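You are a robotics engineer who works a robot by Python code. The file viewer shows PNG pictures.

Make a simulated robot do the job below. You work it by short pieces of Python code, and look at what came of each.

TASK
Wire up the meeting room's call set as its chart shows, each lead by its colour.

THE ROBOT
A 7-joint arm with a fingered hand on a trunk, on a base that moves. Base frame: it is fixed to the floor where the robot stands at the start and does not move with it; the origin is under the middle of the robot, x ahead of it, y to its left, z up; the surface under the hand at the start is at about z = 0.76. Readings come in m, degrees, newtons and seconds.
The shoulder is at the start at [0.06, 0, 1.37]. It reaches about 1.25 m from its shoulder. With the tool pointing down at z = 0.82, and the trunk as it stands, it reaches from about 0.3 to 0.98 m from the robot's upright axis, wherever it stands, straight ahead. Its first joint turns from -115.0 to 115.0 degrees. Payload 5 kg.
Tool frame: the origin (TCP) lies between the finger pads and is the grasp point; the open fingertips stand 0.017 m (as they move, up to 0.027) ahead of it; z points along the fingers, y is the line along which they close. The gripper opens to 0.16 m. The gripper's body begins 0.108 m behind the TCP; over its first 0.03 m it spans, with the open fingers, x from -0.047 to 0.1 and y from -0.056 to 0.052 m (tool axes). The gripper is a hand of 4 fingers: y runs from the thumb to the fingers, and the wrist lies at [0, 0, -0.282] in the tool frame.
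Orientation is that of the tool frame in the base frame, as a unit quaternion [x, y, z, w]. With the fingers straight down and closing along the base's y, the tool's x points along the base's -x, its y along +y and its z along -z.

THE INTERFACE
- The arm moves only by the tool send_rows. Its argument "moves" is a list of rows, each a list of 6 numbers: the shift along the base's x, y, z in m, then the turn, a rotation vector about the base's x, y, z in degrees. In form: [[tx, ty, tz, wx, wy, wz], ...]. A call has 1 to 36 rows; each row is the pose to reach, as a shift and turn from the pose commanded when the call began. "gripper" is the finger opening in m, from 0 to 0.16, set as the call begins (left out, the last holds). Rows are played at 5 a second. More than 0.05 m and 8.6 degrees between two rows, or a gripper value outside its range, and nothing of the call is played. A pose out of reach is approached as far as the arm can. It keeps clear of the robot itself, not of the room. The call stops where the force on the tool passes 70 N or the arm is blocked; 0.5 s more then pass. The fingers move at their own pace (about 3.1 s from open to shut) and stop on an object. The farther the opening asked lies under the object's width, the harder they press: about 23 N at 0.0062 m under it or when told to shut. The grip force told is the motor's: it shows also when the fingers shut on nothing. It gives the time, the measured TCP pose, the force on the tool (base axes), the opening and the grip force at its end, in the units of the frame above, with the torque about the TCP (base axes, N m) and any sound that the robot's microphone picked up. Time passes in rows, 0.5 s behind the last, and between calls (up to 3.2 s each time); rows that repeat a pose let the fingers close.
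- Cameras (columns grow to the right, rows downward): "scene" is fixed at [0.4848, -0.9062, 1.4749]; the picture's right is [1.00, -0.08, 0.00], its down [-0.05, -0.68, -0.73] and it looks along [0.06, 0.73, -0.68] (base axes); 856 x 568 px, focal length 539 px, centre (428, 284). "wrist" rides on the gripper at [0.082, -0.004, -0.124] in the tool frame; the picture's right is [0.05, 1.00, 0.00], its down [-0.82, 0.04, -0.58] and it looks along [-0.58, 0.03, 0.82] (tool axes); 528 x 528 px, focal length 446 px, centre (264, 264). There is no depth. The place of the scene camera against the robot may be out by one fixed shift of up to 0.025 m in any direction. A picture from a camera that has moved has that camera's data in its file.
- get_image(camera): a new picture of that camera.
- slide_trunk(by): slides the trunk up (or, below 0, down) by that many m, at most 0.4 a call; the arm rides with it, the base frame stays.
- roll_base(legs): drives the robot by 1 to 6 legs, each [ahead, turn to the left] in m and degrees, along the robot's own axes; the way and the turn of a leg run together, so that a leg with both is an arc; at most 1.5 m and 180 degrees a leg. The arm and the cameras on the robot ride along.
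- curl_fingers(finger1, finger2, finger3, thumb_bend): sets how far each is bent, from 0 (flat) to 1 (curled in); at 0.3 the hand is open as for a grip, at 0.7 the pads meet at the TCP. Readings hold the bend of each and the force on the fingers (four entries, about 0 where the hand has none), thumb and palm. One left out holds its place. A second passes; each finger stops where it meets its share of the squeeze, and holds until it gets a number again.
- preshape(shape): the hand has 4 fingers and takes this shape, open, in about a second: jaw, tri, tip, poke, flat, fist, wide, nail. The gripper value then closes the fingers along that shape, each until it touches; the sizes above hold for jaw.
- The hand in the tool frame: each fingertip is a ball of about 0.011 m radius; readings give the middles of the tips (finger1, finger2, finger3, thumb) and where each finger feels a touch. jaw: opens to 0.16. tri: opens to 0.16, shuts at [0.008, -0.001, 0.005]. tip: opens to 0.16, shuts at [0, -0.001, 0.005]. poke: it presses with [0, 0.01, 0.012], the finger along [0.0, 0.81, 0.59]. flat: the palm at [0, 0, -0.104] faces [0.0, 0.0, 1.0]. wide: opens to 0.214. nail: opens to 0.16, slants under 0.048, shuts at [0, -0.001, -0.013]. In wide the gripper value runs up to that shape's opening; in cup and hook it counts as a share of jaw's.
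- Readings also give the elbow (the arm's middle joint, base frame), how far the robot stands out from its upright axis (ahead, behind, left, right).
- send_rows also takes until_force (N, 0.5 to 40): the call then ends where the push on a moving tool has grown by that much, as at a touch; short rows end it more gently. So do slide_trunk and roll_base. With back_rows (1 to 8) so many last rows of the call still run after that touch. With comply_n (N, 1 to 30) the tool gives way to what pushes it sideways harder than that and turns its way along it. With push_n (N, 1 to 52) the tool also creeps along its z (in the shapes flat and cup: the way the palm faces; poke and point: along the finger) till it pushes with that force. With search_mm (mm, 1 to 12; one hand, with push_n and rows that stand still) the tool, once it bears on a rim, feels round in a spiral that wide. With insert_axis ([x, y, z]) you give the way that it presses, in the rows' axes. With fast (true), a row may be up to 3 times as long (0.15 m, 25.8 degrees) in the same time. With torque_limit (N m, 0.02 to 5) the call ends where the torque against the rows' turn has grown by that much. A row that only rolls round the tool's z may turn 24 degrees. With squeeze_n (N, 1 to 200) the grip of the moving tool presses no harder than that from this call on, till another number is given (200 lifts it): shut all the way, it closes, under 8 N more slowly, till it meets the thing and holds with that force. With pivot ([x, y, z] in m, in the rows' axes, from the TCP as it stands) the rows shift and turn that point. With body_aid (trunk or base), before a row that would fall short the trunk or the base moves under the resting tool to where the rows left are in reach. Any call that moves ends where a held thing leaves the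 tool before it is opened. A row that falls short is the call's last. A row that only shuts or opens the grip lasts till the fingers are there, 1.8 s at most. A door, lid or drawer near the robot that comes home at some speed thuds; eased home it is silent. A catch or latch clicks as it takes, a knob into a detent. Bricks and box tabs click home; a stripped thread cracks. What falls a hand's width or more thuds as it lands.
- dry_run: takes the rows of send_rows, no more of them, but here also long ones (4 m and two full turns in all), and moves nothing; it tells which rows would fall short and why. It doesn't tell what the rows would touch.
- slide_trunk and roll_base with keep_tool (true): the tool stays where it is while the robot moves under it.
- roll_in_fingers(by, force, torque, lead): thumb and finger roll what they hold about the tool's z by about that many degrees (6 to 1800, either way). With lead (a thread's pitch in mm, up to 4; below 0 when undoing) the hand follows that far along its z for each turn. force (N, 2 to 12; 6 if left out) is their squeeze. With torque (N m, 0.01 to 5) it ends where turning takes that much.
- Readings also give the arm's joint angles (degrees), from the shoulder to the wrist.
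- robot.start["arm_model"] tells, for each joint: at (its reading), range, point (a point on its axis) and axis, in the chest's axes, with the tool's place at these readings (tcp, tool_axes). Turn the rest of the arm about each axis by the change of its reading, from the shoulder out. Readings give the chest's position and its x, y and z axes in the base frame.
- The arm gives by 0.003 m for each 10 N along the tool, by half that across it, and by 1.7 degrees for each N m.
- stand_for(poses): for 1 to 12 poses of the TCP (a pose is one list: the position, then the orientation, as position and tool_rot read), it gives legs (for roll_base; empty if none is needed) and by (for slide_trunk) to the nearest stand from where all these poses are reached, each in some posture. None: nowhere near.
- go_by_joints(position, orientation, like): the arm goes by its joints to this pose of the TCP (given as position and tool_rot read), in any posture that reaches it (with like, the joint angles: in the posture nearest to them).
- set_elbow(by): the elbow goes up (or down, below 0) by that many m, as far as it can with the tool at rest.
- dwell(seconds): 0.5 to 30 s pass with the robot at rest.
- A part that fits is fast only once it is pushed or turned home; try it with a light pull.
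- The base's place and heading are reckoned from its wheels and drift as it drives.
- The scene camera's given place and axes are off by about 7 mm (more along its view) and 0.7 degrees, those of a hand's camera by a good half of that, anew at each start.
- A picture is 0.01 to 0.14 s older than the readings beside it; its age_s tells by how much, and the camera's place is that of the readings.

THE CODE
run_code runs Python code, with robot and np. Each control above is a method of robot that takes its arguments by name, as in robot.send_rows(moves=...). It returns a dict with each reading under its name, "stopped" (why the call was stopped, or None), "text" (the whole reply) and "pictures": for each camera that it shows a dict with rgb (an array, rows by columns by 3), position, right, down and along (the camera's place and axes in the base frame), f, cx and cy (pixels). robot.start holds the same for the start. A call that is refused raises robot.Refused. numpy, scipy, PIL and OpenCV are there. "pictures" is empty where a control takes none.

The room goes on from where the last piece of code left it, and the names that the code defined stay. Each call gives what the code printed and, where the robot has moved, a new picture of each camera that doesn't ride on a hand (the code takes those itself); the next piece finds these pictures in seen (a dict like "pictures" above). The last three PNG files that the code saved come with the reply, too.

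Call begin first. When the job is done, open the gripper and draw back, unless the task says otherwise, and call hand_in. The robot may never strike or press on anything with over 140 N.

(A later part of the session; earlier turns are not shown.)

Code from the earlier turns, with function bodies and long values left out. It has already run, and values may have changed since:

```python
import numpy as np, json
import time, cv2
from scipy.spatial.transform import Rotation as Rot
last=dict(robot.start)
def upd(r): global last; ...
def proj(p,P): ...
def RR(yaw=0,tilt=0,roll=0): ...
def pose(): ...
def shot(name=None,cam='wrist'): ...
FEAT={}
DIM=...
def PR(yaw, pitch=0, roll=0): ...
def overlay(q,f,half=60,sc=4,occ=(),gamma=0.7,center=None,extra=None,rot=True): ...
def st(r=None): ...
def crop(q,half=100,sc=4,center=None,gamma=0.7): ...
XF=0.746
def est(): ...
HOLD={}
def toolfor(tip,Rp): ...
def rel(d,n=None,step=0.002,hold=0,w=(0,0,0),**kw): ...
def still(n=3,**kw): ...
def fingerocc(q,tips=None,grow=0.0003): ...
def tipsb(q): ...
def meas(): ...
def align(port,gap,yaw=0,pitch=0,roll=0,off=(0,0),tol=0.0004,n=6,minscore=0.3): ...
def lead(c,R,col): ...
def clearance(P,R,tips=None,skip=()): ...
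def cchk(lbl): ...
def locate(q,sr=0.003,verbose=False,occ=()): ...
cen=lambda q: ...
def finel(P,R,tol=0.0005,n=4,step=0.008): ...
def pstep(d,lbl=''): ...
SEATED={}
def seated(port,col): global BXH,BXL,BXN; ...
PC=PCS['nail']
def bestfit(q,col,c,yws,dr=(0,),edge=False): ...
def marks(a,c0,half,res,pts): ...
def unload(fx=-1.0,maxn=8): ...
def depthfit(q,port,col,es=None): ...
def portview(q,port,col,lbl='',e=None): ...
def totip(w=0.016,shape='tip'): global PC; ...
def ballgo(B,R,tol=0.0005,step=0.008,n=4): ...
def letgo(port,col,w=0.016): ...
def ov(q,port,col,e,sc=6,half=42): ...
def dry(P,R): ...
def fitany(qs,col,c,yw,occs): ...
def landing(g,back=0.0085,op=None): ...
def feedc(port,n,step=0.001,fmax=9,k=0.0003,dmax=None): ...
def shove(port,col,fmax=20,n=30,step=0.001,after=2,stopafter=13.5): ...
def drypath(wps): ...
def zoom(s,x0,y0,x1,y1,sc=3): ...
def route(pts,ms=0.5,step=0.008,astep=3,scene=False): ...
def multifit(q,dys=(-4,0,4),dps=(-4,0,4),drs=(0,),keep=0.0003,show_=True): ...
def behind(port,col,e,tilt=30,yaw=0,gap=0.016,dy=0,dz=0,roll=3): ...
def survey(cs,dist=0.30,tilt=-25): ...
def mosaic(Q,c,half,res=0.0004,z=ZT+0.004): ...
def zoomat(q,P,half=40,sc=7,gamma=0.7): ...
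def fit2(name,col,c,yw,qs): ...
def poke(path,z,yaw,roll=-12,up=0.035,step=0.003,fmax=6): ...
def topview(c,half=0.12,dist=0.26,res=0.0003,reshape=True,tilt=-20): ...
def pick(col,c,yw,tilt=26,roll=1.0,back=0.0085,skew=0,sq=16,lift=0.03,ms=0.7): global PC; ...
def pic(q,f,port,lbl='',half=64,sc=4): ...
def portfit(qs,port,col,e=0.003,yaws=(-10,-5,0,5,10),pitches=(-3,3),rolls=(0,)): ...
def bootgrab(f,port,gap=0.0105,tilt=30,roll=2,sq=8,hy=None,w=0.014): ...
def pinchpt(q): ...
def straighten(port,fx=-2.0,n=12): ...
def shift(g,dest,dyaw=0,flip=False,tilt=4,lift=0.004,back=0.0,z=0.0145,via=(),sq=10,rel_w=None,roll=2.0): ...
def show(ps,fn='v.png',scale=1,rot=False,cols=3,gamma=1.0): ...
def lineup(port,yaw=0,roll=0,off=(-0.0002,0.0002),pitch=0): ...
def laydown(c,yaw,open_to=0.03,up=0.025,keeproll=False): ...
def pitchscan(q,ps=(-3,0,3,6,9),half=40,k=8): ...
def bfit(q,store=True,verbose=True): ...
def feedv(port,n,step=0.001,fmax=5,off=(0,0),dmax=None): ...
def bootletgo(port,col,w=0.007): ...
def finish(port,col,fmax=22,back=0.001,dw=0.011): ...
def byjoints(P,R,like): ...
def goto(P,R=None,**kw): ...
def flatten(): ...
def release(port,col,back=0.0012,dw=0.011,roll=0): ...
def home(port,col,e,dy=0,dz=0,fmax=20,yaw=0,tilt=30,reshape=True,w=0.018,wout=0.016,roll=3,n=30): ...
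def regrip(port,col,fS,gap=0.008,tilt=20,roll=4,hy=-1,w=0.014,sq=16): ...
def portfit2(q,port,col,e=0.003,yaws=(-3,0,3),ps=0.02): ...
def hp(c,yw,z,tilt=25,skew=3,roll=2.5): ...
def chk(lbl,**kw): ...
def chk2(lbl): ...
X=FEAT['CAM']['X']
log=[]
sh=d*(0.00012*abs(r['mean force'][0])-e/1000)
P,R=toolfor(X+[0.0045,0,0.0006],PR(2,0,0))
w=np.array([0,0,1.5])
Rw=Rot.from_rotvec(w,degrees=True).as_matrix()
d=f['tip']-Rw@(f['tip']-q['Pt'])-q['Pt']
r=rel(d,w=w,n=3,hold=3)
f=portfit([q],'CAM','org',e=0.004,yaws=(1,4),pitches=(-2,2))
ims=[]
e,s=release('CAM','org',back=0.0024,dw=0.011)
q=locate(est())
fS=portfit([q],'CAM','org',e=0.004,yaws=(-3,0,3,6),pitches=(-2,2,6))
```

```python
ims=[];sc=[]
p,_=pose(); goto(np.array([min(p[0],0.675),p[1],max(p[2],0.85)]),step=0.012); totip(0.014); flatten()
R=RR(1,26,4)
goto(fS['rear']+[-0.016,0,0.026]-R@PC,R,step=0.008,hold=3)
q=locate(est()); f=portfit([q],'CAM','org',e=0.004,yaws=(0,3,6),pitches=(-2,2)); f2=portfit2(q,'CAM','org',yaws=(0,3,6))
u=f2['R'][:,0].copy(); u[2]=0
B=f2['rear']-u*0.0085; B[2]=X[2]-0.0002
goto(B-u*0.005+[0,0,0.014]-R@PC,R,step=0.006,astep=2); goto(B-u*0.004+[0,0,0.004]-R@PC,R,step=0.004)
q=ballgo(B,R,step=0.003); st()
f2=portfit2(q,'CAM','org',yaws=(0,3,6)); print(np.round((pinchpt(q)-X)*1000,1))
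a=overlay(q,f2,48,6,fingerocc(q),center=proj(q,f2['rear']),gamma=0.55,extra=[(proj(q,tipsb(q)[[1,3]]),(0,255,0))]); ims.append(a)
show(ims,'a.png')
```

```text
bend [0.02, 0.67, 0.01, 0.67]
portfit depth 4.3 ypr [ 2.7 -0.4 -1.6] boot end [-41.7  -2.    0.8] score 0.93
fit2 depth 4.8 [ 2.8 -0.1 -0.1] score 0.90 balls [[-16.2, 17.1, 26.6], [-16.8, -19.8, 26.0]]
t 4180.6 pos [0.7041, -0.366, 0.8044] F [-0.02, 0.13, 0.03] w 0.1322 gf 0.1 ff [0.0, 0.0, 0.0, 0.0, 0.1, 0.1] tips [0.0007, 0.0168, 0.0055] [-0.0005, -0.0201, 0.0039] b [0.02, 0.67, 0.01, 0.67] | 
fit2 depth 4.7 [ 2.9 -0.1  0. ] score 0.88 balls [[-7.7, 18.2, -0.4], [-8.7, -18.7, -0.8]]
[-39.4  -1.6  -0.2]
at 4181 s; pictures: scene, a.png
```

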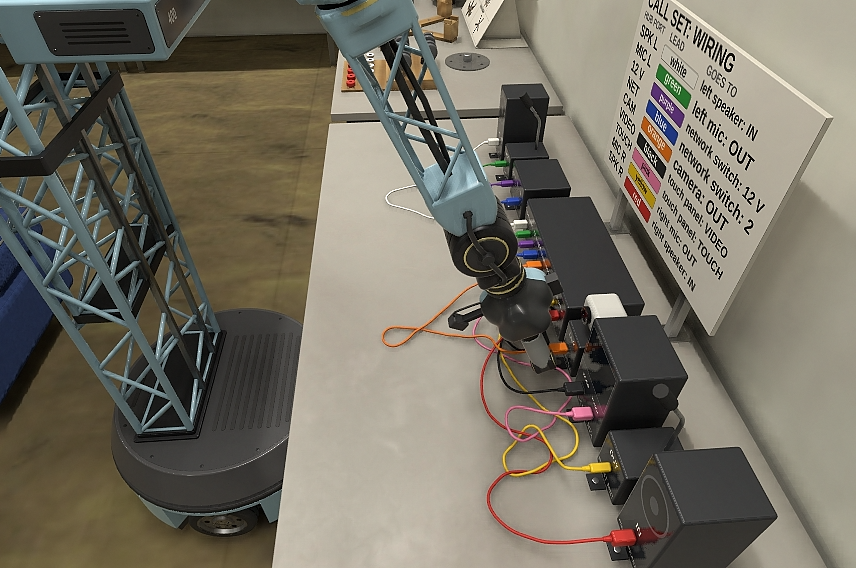

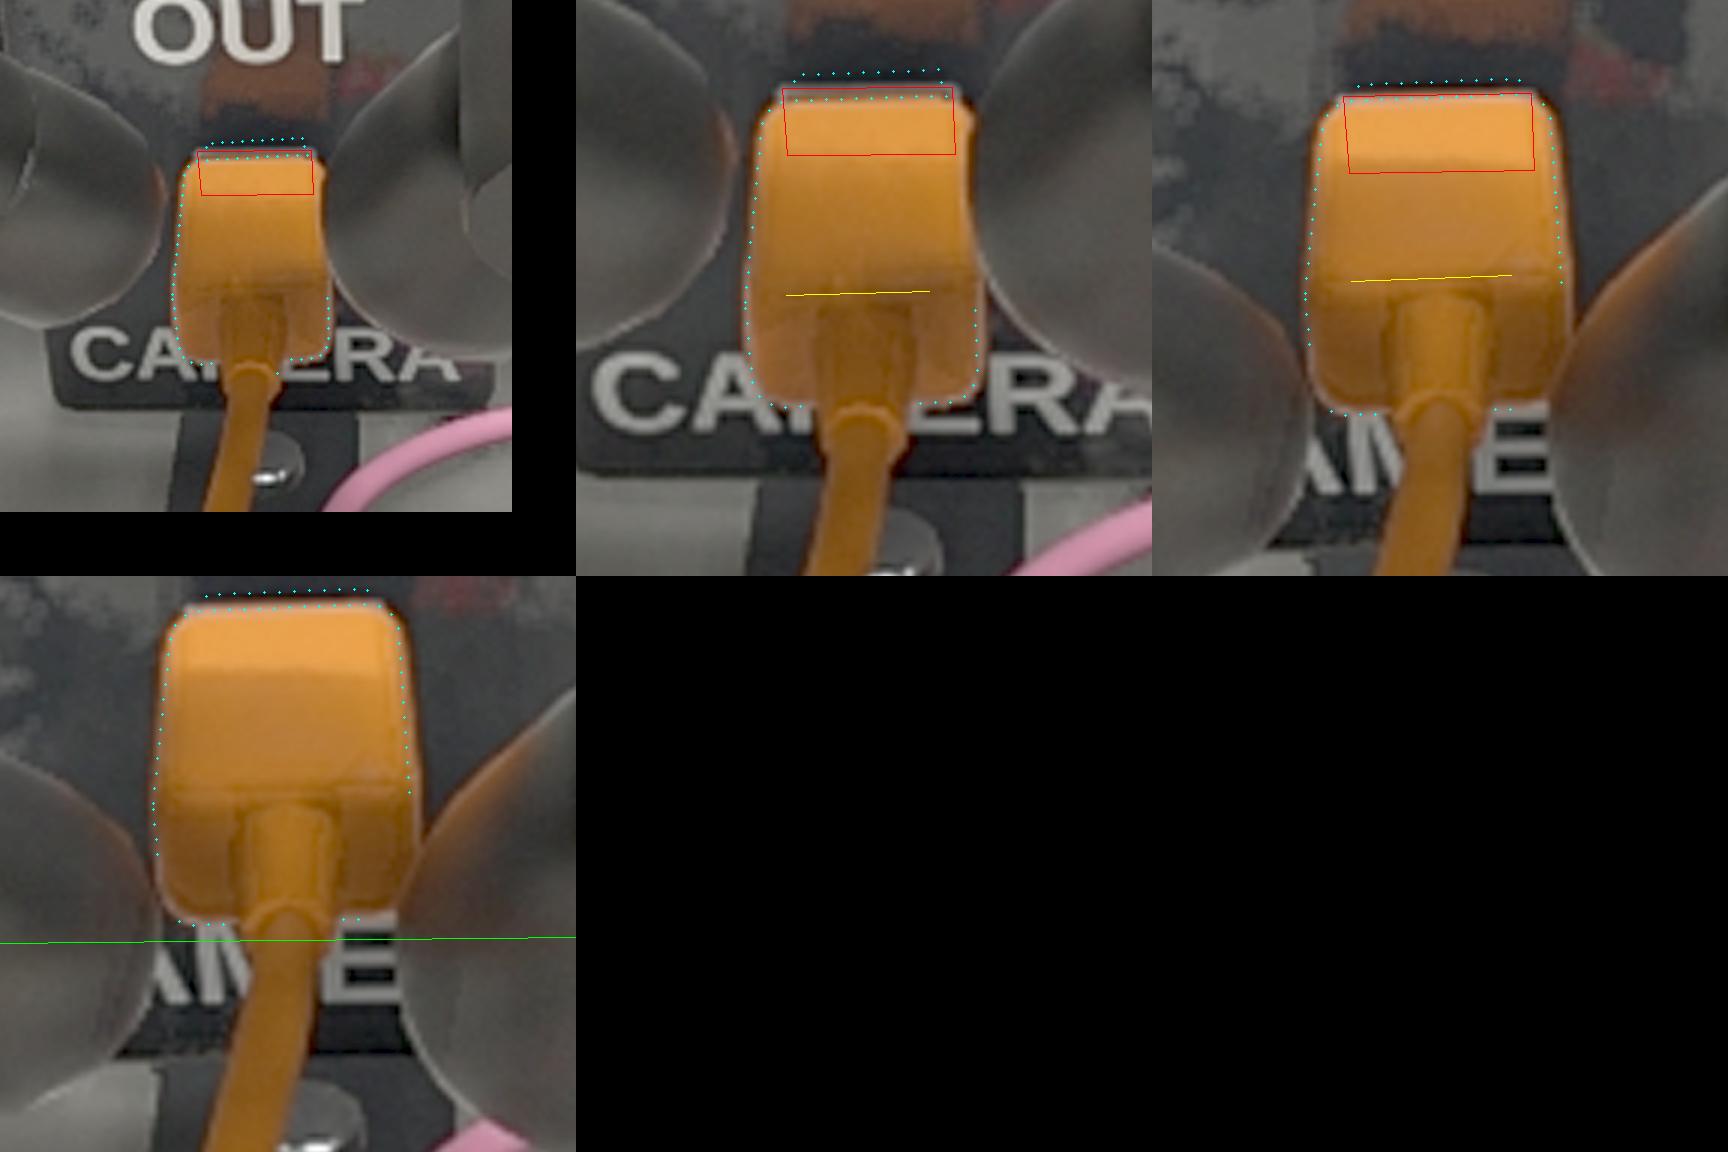

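```python
ims=[];sc=[]
still(9,gripper=0.0,squeeze_n=18); st()
for i in range(2): upd(robot.curl_fingers(finger1=0,finger3=0))
def pushin(port,n,fmax,after=13.5,y=0.0,z=0.0005,step=0.0009):
    X=FEAT[port]['X']; snapped=False; q=locate(est())
    for i in range(n):
        e=np.array([y,z])-(pinchpt(q)-X)[1:]; lat=np.where(np.abs(e)>0.0004,np.clip(e*0.7,-0.0005,0.0005),0)
        r=rel([step,lat[0],lat[1]],n=1,hold=3); q=locate(est()); F=r['mean force']
        print(np.round((pinchpt(q)-X)*1000,1),F,r['finger forces'][1:5],r.get('heard',''),r['stopped'] or '')
        if r.get('heard'): snapped=True
        if -F[0]>(after if snapped else fmax) or r['stopped'] or r['finger forces'][2]>3: break
    return snapped,q
ok,q=pushin('CAM',16,18)
print(ok); ims.append(crop(q,64,4,center=proj(q,X+[-0.015,0,0]),gamma=0.55))
show(ims,'a.png')
```

```text
t 4183.3 pos [0.7035, -0.3647, 0.8038] F [-2.87, 0.25, 0.13] w 0.0056 gf 17.9 ff [0.0, 7.5, 0.1, 0.0, 7.2, 0.1] tips [0.0002, 0.0092, 0.0044] [-0.0002, -0.0132, 0.0037] b [0.22, 0.71, 0.27, 0.69] | touch: [-, [-0.005, 0.0055, 0.0057], -, [-0.0028, -0.0064, 0.0042]]
[-41.   -1.8   0.1] [-3.57, 0.62, -0.07] [7.3, 0.0, 0.0, 6.9]  
[-40.9  -1.1   0.2] [-6.83, 0.35, 0.24] [8.0, 0.0, 0.0, 8.2]  
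[-40.9  -0.9   0.5] [-9.75, 0.16, -0.44] [8.9, 0.0, 0.0, 9.0]  
[-40.9  -0.9   0.6] [-9.3, -0.42, -0.15] [8.9, 0.0, 0.1, 9.5]  
[-40.2  -0.3   0.8] [-10.87, -0.83, -0.04] [8.6, 0.1, 0.0, 10.9]  
[-40.2  -0.3   0.8] [-10.76, -0.97, 0.31] [8.6, 0.1, 0.0, 11.0]  
[-37.7  -0.6   0.4] [-9.1, -0.56, 0.01] [8.1, 0.0, 0.1, 10.2]  
[-37.3   0.1   0.7] [-8.98, -1.31, 0.14] [7.2, 0.1, 0.1, 11.1] snap 
[-36.3  -0.    1. ] [-10.54, -0.46, 0.01] [8.2, 0.0, 0.1, 11.3]  
[-36.2  -0.1   0.2] [-12.08, -0.29, 0.26] [8.7, 0.0, 0.0, 11.4]  
[-36.2  -0.1   0.2] [-12.41, -0.21, -0.02] [8.7, 0.1, 0.0, 11.5]  
[-36.   -0.2   0.1] [-14.71, 0.3, -0.41] [9.7, 0.0, 0.0, 12.3]  
True
at 4196 s; pictures: scene, a.png
```

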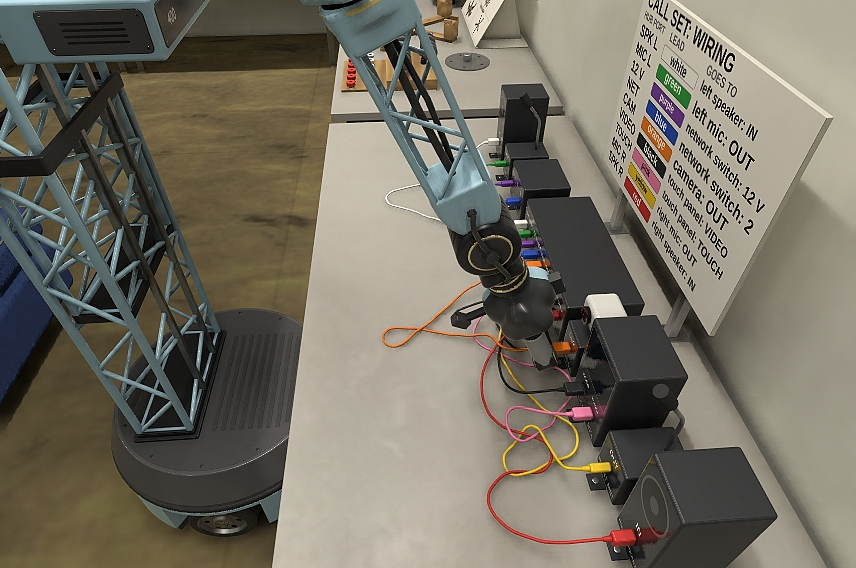

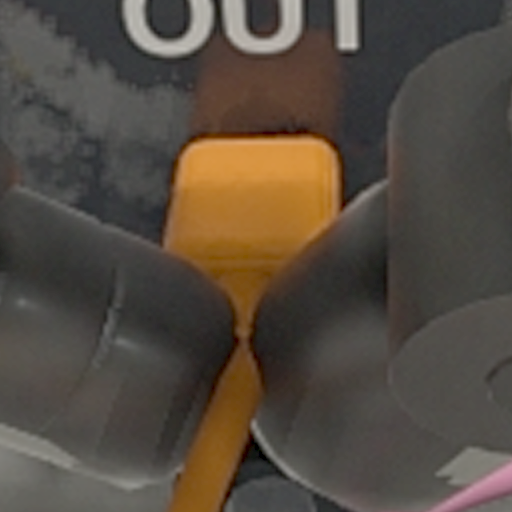

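```python
ims=[];sc=[]
e,s=bootletgo('CAM','org',w=0.012); print(e,s)
seated('CAM','org'); print(SEATED)
show(ims,'a.png')
```

```text
unloaded [-0.9, -0.81, -0.13] [0.0, 5.0, 0.0, 0.0, 9.1, 0.0]
opened [-0.54, -0.33, -0.2] [0.1, 0.1, 0.0, 0.0, 0.3, 0.0]
seat depth 9.0 score 0.83
0.009000000000000001 0.8279021489358286
{'hVID': 'blk', 'TV': 'blk', 'hMICR': 'yel', 'RM': 'yel', 'RS': 'red', 'TT': 'pnk', 'hMICL': 'grn', 'hNET': 'blu', 'h12': 'pur', 'LM': 'grn', 'S2': 'blu', 'S12': 'pur', 'hSPKR': 'red', 'hSPKL': 'wht', 'LS': 'wh2', 'hTOU': 'pnk', 'hCAM': 'org', 'CAM': 'org'}
at 4207 s; pictures: scene, a.png
```

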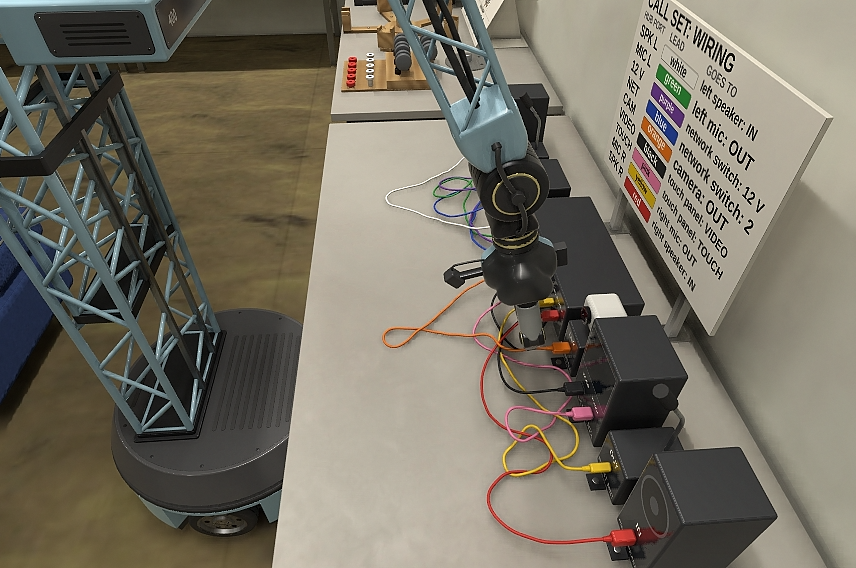

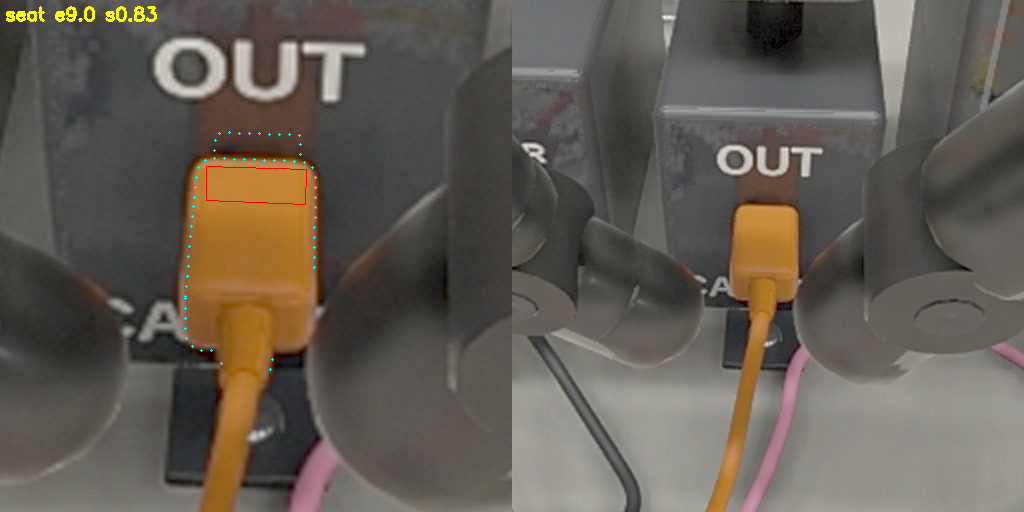

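```python
ims=[];sc=[]
goto(np.array([0.655,-0.364,0.875]),step=0.012); still(6,gripper=0.05)
order=['RS','RM','TT','TV','CAM','hSPKR','hMICR','hTOU','hVID','hCAM','hNET','h12','hMICL','hSPKL','S2','S12','LM','LS']
R=RR(0,-3,0); INS={}
goto(np.array([0.655,-0.5,0.875]),R,step=0.02)
for pt in order:
    Xp=FEAT[pt]['X']; goto(np.array([0.682,Xp[1],0.852]),R,step=0.02,hold=3)
    q=locate(est()); INS[pt]=q; col=SEATED[pt]; e,s=depthfit(q,pt,col)
    print(pt,col,'gap %.1f'%((DIM[col][2][0]-e)*1000),'score %.2f'%s,last['mean force'])
    a=crop(q,50,4,center=proj(q,Xp+[-0.008,0,0.006]),gamma=0.5); cv2.putText(a,pt,(5,390),0,0.7,(255,255,0),2); ims.append(a)
show(ims[:8],'a.png',cols=4); show(ims[8:],'b.png',cols=4)
```

```text
RS red gap -0.5 score 0.87 [0.15, -0.2, 0.08]
RM yel gap 0.5 score 0.56 [0.0, 0.4, -0.5]
TT pnk gap -0.0 score 0.67 [0.09, 0.33, 0.26]
TV blk gap 1.0 score 0.52 [-0.32, 0.27, 0.02]
CAM org gap -0.0 score 0.84 [-0.42, 0.59, 0.2]
hSPKR red gap 0.5 score 0.66 [0.14, -0.01, -0.37]
hMICR yel gap -0.0 score 0.57 [-0.06, 0.21, -0.14]
hTOU pnk gap 0.5 score 0.78 [-0.26, 0.19, -0.16]
hVID blk gap 0.5 score 0.26 [0.19, 0.16, -0.11]
hCAM org gap -0.0 score 0.84 [0.01, 0.08, -0.22]
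hNET blu gap 0.5 score 0.62 [0.26, 0.62, 0.03]
h12 pur gap 0.5 score 0.64 [0.08, 0.07, 0.16]
hMICL grn gap 0.5 score 0.73 [0.03, -0.07, 0.27]
hSPKL wht gap 0.5 score 0.38 [-0.13, 0.29, -0.14]
goto None pos [0.6786 0.047  0.8527] err 0.0036 0.21 F [-0.1, -0.1, 1.0]
S2 blu gap -0.0 score 0.69 [0.15, 0.19, 0.14]
goto None pos [0.6853 0.1145 0.8516] err 0.0037 0.37 F [0.4, 0.0, -0.3]
S12 pur gap -0.0 score 0.64 [-0.03, 0.26, 0.2]
LM grn gap -0.0 score 0.86 [0.15, 0.19, 0.22]
LS wh2 gap -0.5 score 0.58 [0.0, 0.16, 0.35]
at 4238 s; pictures: scene, a.png, b.png
```

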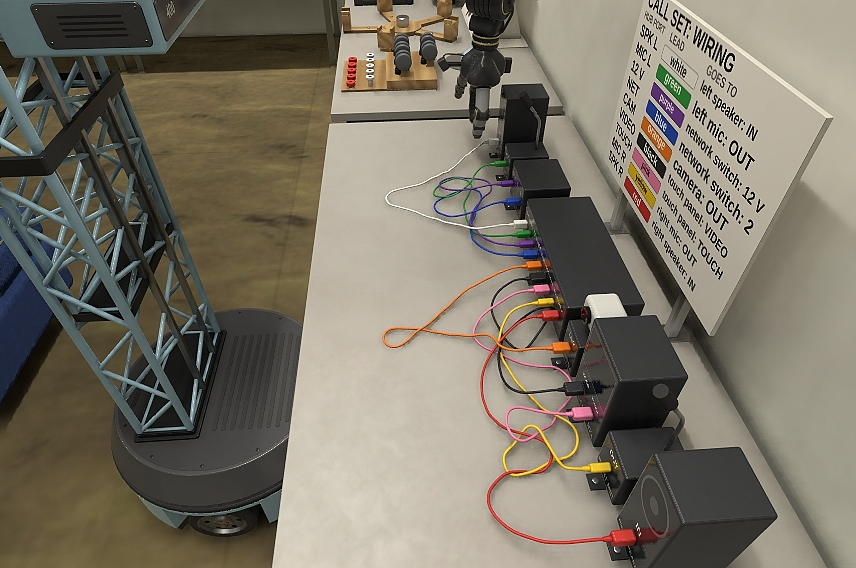

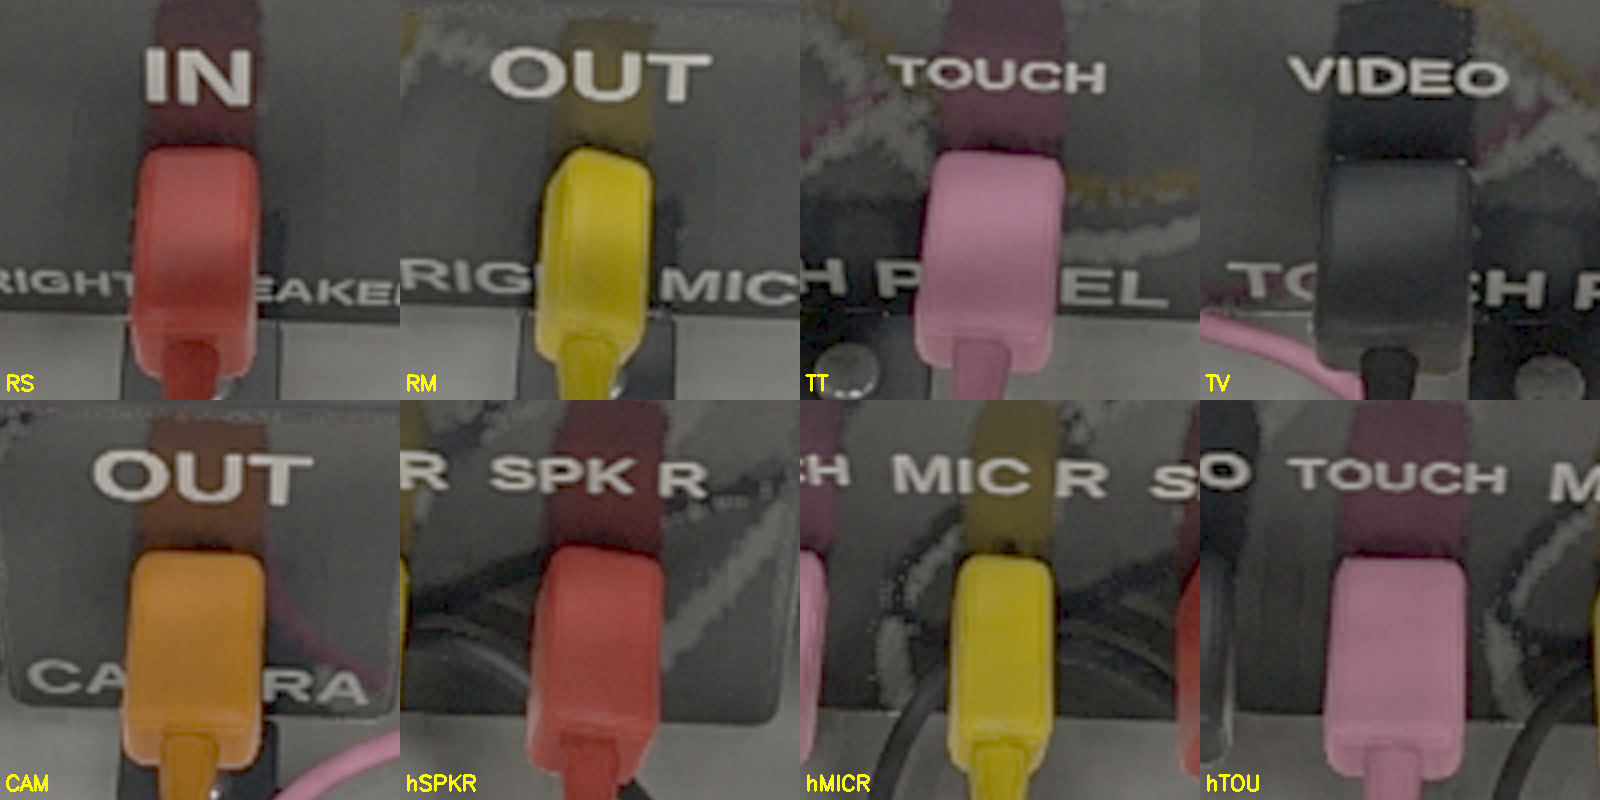

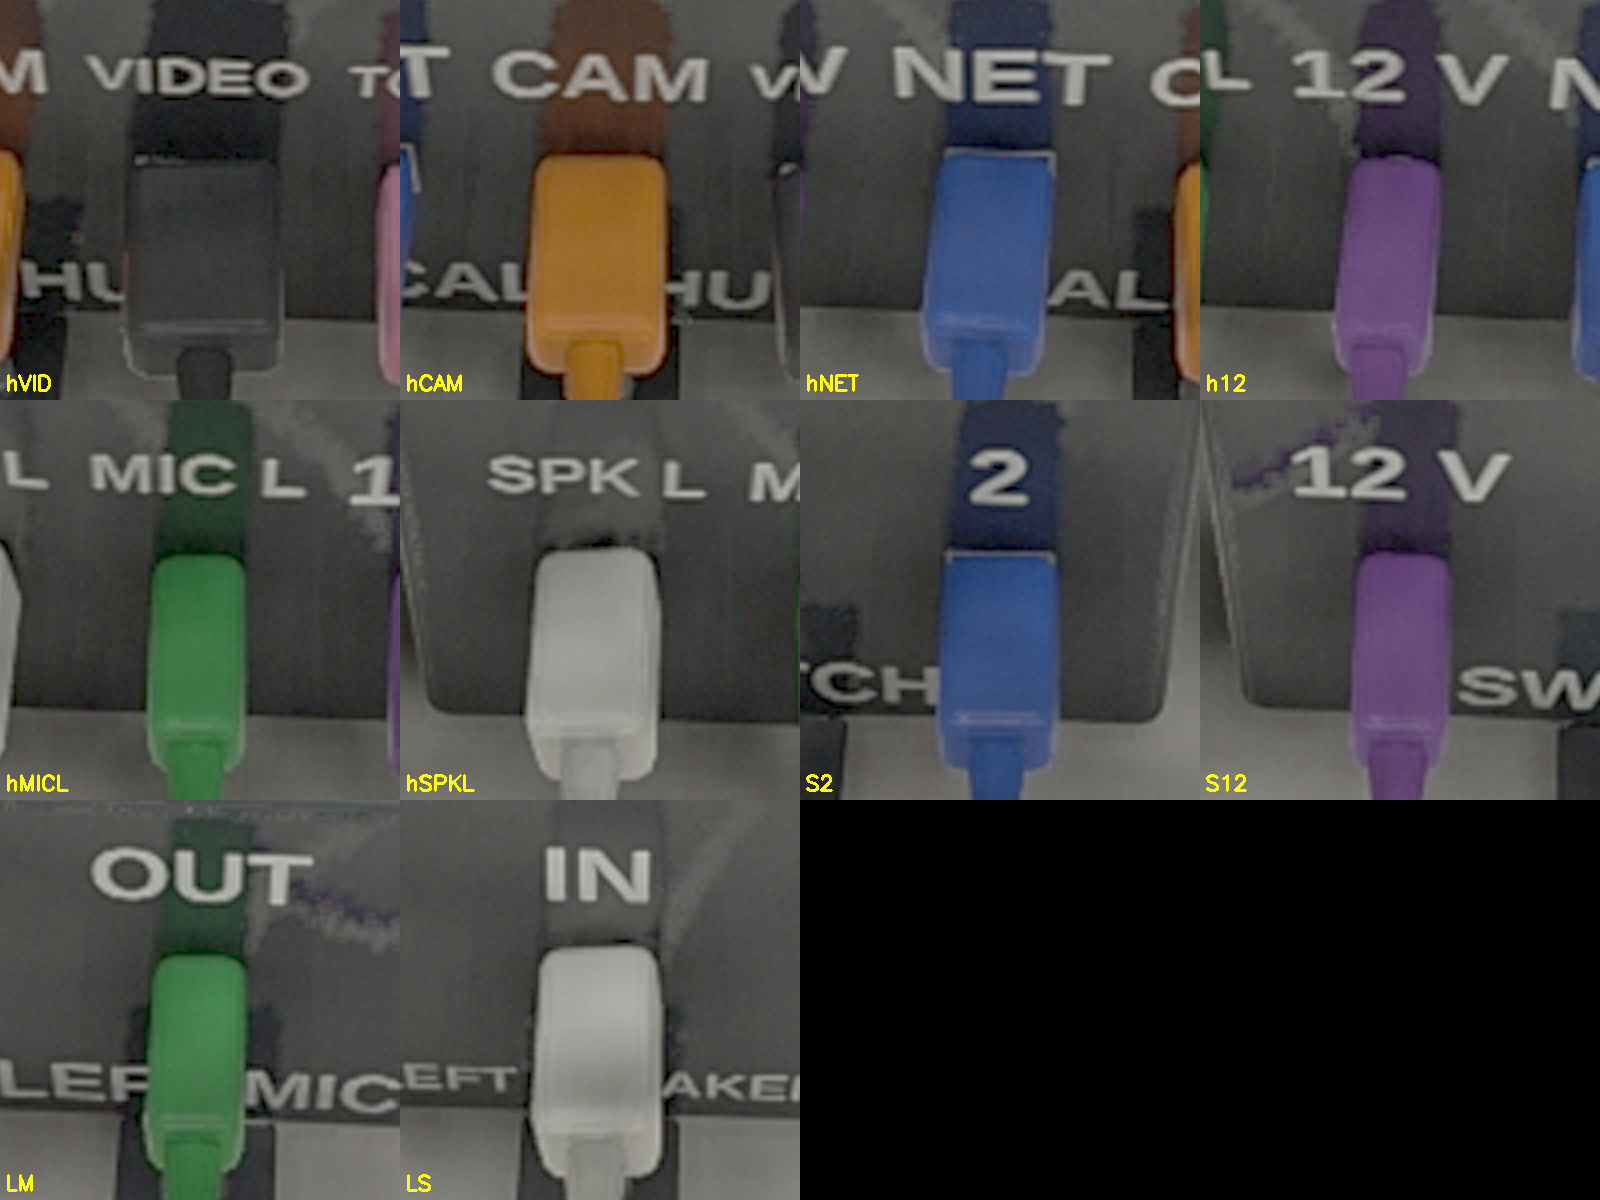

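```python
ims=[];sc=[]
def repress(port,w=0.016,wout=0.014):
    col=SEATED[port]; e=DIM[col][2][0]
    p,_=pose(); goto(np.array([0.66,p[1],0.86]),step=0.012); still(5,gripper=w,squeeze_n=200)
    Xp=FEAT[port]['X']; goto(np.array([0.665,Xp[1],0.85]),RR(0,30,3),step=0.02)
    q=behind(port,col,e,gap=0.0165); ims.pop()
    still(8,gripper=0.003,squeeze_n=6); print('closed',last['mean force'],last['finger forces'])
    ok,q=shove(port,col,fmax=11,after=99,stopafter=13.5,n=14); print(port,'new snap' if ok else 'no further give')
    letgo(port,col,w=wout); ims.pop()
repress('LS')
repress('S2')
show(ims,'a.png')
```

```text
above depth 30.5 score 0.72
balls [[0.7032, 0.3245, 0.7997], [0.7019, 0.2865, 0.7994]] [0.27, -0.61, 0.16]
closed [-1.1, -0.56, 0.05] [0.1, 1.1, 0.0, 0.0, 1.2, 0.0]
ball x 0.7032 dy 0.3 dz -0.2 [-2.85, -0.53, 0.11] [1.5, 0.0, 0.0, 1.6]  
ball x 0.7034 dy 0.4 dz 0.5 [-4.94, -0.8, -0.28] [2.1, 0.0, 0.1, 2.0]  
ball x 0.7036 dy 0.3 dz 0.4 [-5.56, -0.48, -0.32] [2.2, 0.0, 0.1, 2.2]  
ball x 0.7043 dy 0.2 dz 0.0 [-7.69, -0.59, -0.1] [3.0, 0.0, 0.1, 2.6]  
ball x 0.7051 dy 0.1 dz -0.2 [-10.08, -0.46, 0.35] [3.5, 0.0, 0.0, 3.3]  
ball x 0.7052 dy -0.1 dz -0.4 [-10.94, -0.25, 0.33] [3.9, 0.0, 0.0, 3.3]  
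ball x 0.7054 dy -0.3 dz -0.5 [-12.82, -0.3, 0.07] [4.4, 0.1, 0.0, 4.0]  
LS no further give
unloaded [-0.55, -0.49, -0.33] [0.0, 1.2, 0.0, 0.1, 1.4, 0.0]
seat depth 30.5 score 0.61
above depth 13.5 score 0.77
balls [[0.7032, 0.0657, 0.7998], [0.7029, 0.026, 0.7992]] [-0.19, -0.15, 0.15]
closed [-0.75, -0.41, 0.18] [0.0, 0.5, 0.1, 0.0, 0.8, 0.1]
ball x 0.7029 dy 1.2 dz -0.2 [-2.5, -0.5, 0.3] [1.1, 0.0, 0.1, 1.2]  
ball x 0.7030 dy 1.2 dz -0.2 [-3.04, -0.37, -0.09] [1.1, 0.1, 0.1, 1.3]  
ball x 0.7034 dy 1.0 dz -0.3 [-5.21, -0.36, -0.12] [1.7, 0.0, 0.1, 1.5]  
ball x 0.7037 dy 0.9 dz -0.4 [-7.61, -0.55, 0.09] [2.0, 0.0, 0.0, 1.8]  
ball x 0.7038 dy 1.3 dz -0.5 [-7.91, -0.33, 0.36] [1.7, 0.0, 0.0, 2.1]  
ball x 0.7038 dy 1.0 dz 0.5 [-10.18, -0.22, 0.09] [2.3, 0.0, 0.0, 2.4]  
ball x 0.7041 dy 0.5 dz 0.4 [-12.28, -0.6, 0.06] [2.8, 0.0, 0.1, 2.7]  
S2 no further give
unloaded [-1.0, -0.73, -0.23] [0.1, 1.1, 0.0, 0.0, 1.1, 0.0]
seat depth 13.0 score 0.91
at 4297 s; pictures: scene, a.png
```

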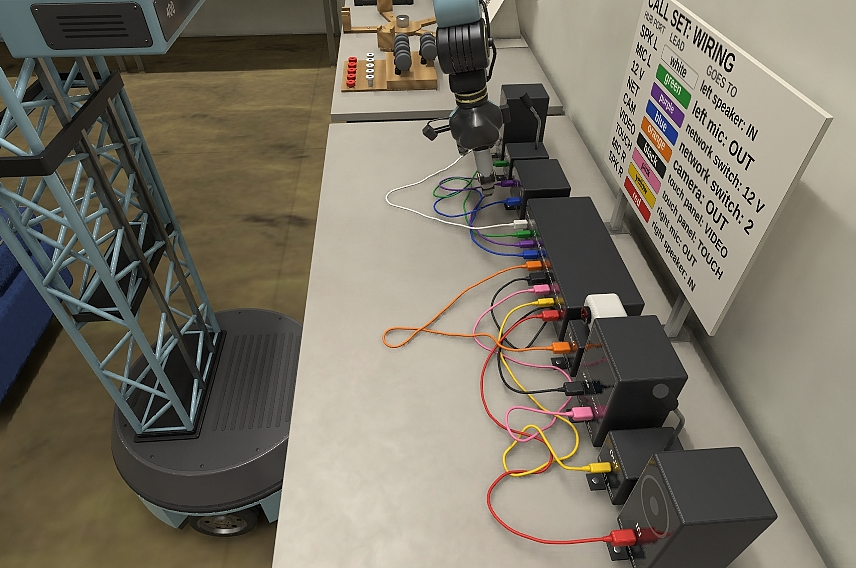

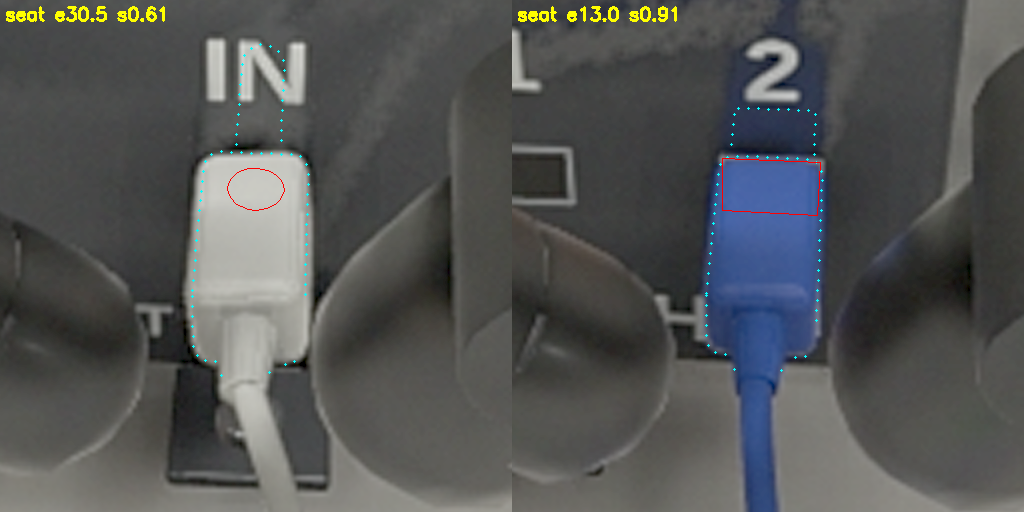

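```python
ims=[];sc=[]
repress('hSPKL',w=0.012,wout=0.010)
repress('TV',w=0.014,wout=0.012)
show(ims,'a.png')
```

```text
above depth 29.5 score 0.37
Traceback (most recent call last):
  File "code341", line 6, in repress
    q=behind(port,col,e,gap=0.0165); ims.pop()
  File "code122", line 7, in behind
    goto(B+[-0.002,0,0.006]-R@PC,R,step=0.006)
    ~~~~^^^^^^^^^^^^^^^^^^^^^^^^^^^^^^^^^^^^^^
  File "code228", line 3, in goto
    pathcheck(P,R); r=_goto(P,R,**kw)
    ~~~~~~~~~^^^^^
  File "code67", line 34, in pathcheck
    if c[0]<min(MARGIN['m'],c0-0.0012): raise Stop('path too near: %s at %.2f'%(c,s))
                                        ^^^^^^^^^^^^^^^^^^^^^^^^^^^^^^^^^^^^^^^^^^^^^
Stop: path too near: (0.0022, 'th', 'boot_hMICL') at 0.75
at 4301 s; pictures: scene
```

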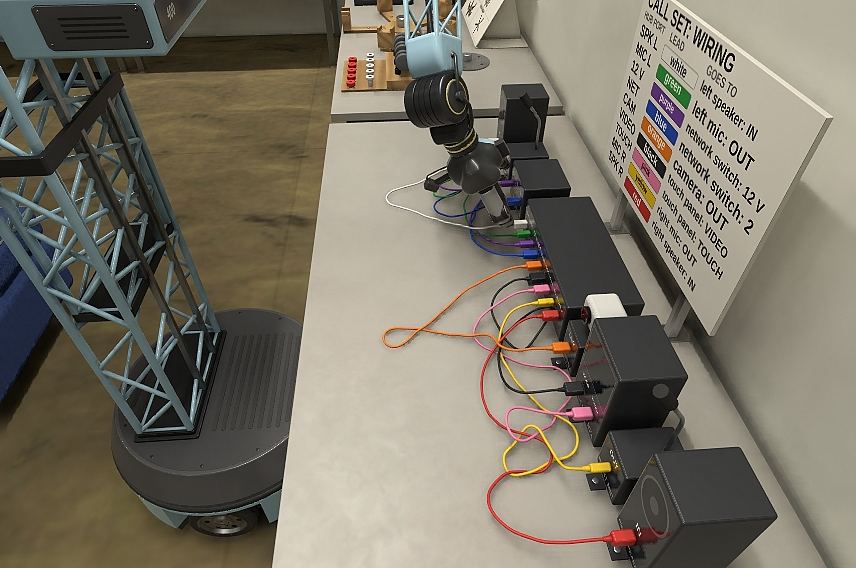

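```python
ims=[];sc=[]
repress('TV',w=0.014,wout=0.012)
show(ims,'a.png')
```

```text
above depth 5.0 score 0.56
balls [[0.7028, -0.4242, 0.8001], [0.7025, -0.4628, 0.7993]] [0.2, -0.18, -0.43]
closed [-0.68, 0.01, 0.11] [0.0, 1.0, 0.1, 0.0, 0.9, 0.0]
ball x 0.7027 dy -1.2 dz -0.5 [-2.39, 0.38, -0.02] [1.6, 0.0, 0.0, 1.1]  
ball x 0.7029 dy -1.5 dz -0.6 [-4.9, 0.9, -0.12] [2.1, 0.0, 0.0, 1.4]  
ball x 0.7027 dy -1.8 dz 0.4 [-5.35, 0.72, 0.06] [2.0, 0.1, 0.1, 1.4]  
ball x 0.7029 dy -1.7 dz 0.9 [-6.72, -0.16, -0.05] [2.3, 0.1, 0.1, 2.0]  
ball x 0.7034 dy -0.7 dz 0.4 [-9.15, 0.08, 0.17] [2.7, 0.0, 0.0, 2.4]  
ball x 0.7040 dy -0.4 dz -0.0 [-11.07, 0.61, 0.24] [3.3, 0.0, 0.0, 2.6]  
TV no further give
unloaded [-1.35, -0.76, 0.15] [0.1, 1.4, 0.0, 0.0, 1.4, 0.0]
seat depth 2.5 score 0.41
at 4328 s; pictures: scene, a.png
```

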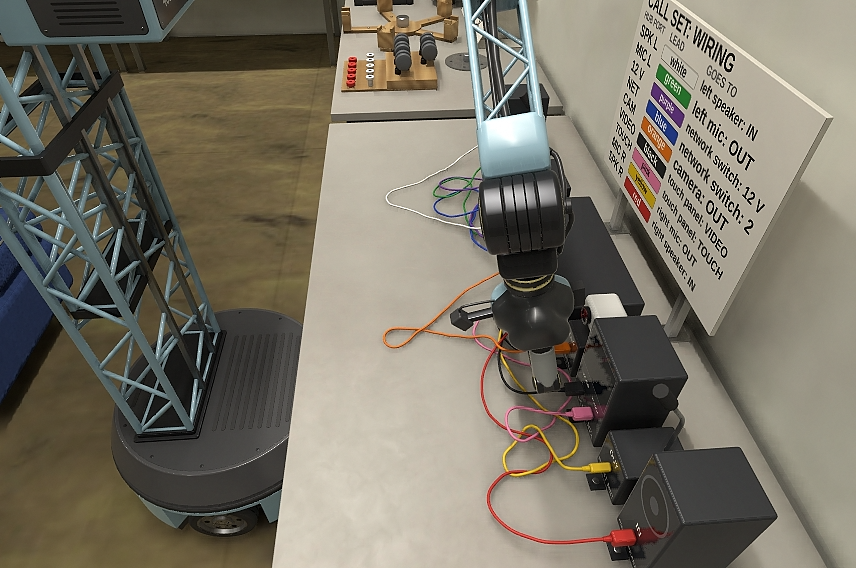

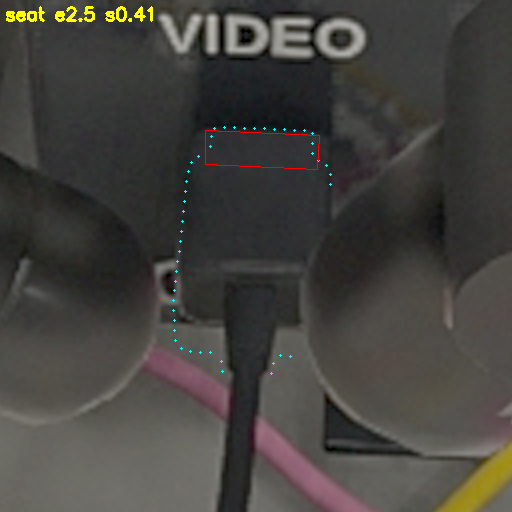

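```python
ims=[];sc=[]
q=locate(est()); portview(q,'TV','blk','seated outline',e=0.009)
portview(INS['hVID'],'hVID','blk','seated outline',e=0.009); portview(INS['hSPKL'],'hSPKL','wht','seated outline',e=0.030)
show(ims,'a.png')
goto(np.array([0.62,-0.42,0.92]),step=0.015)
goto(np.array([0.50,-0.20,1.02]),RR(0,0,0),step=0.03,hold=1)
upd(robot.preshape(shape='jaw')); still(4,gripper=0.16,squeeze_n=200)
V=[]
for y in (-0.52,-0.16,0.17):
    goto(np.array([0.56,y,0.97]),RR(0,12,0),step=0.04,hold=3); V.append(shot()['rgb'][::-1,::-1])
show(V,'b.png',scale=1.2,gamma=0.7)
goto(np.array([0.42,0.10,1.08]),RR(0,0,0),step=0.04,hold=3); st()
show([shot(cam='scene')],'c.png',scale=2)
```

```text
seated outline depth 9.0 score 0
seated outline depth 9.0 score 0
seated outline depth 30.0 score 0
t 4344.1 pos [0.4223, 0.1014, 1.08] F [-0.58, -0.31, 0.68] w 0.1596 gf 0.1 ff [0.0, 0.0, 0.1, 0.0, 0.1, 0.0] tips [0.0001, 0.0899, 0.0058] [0.0001, -0.0938, 0.0041] b [0.3, 0.3, 0.3, 0.3] |
at 4344 s; pictures: scene, a.png, b.png, c.png
```

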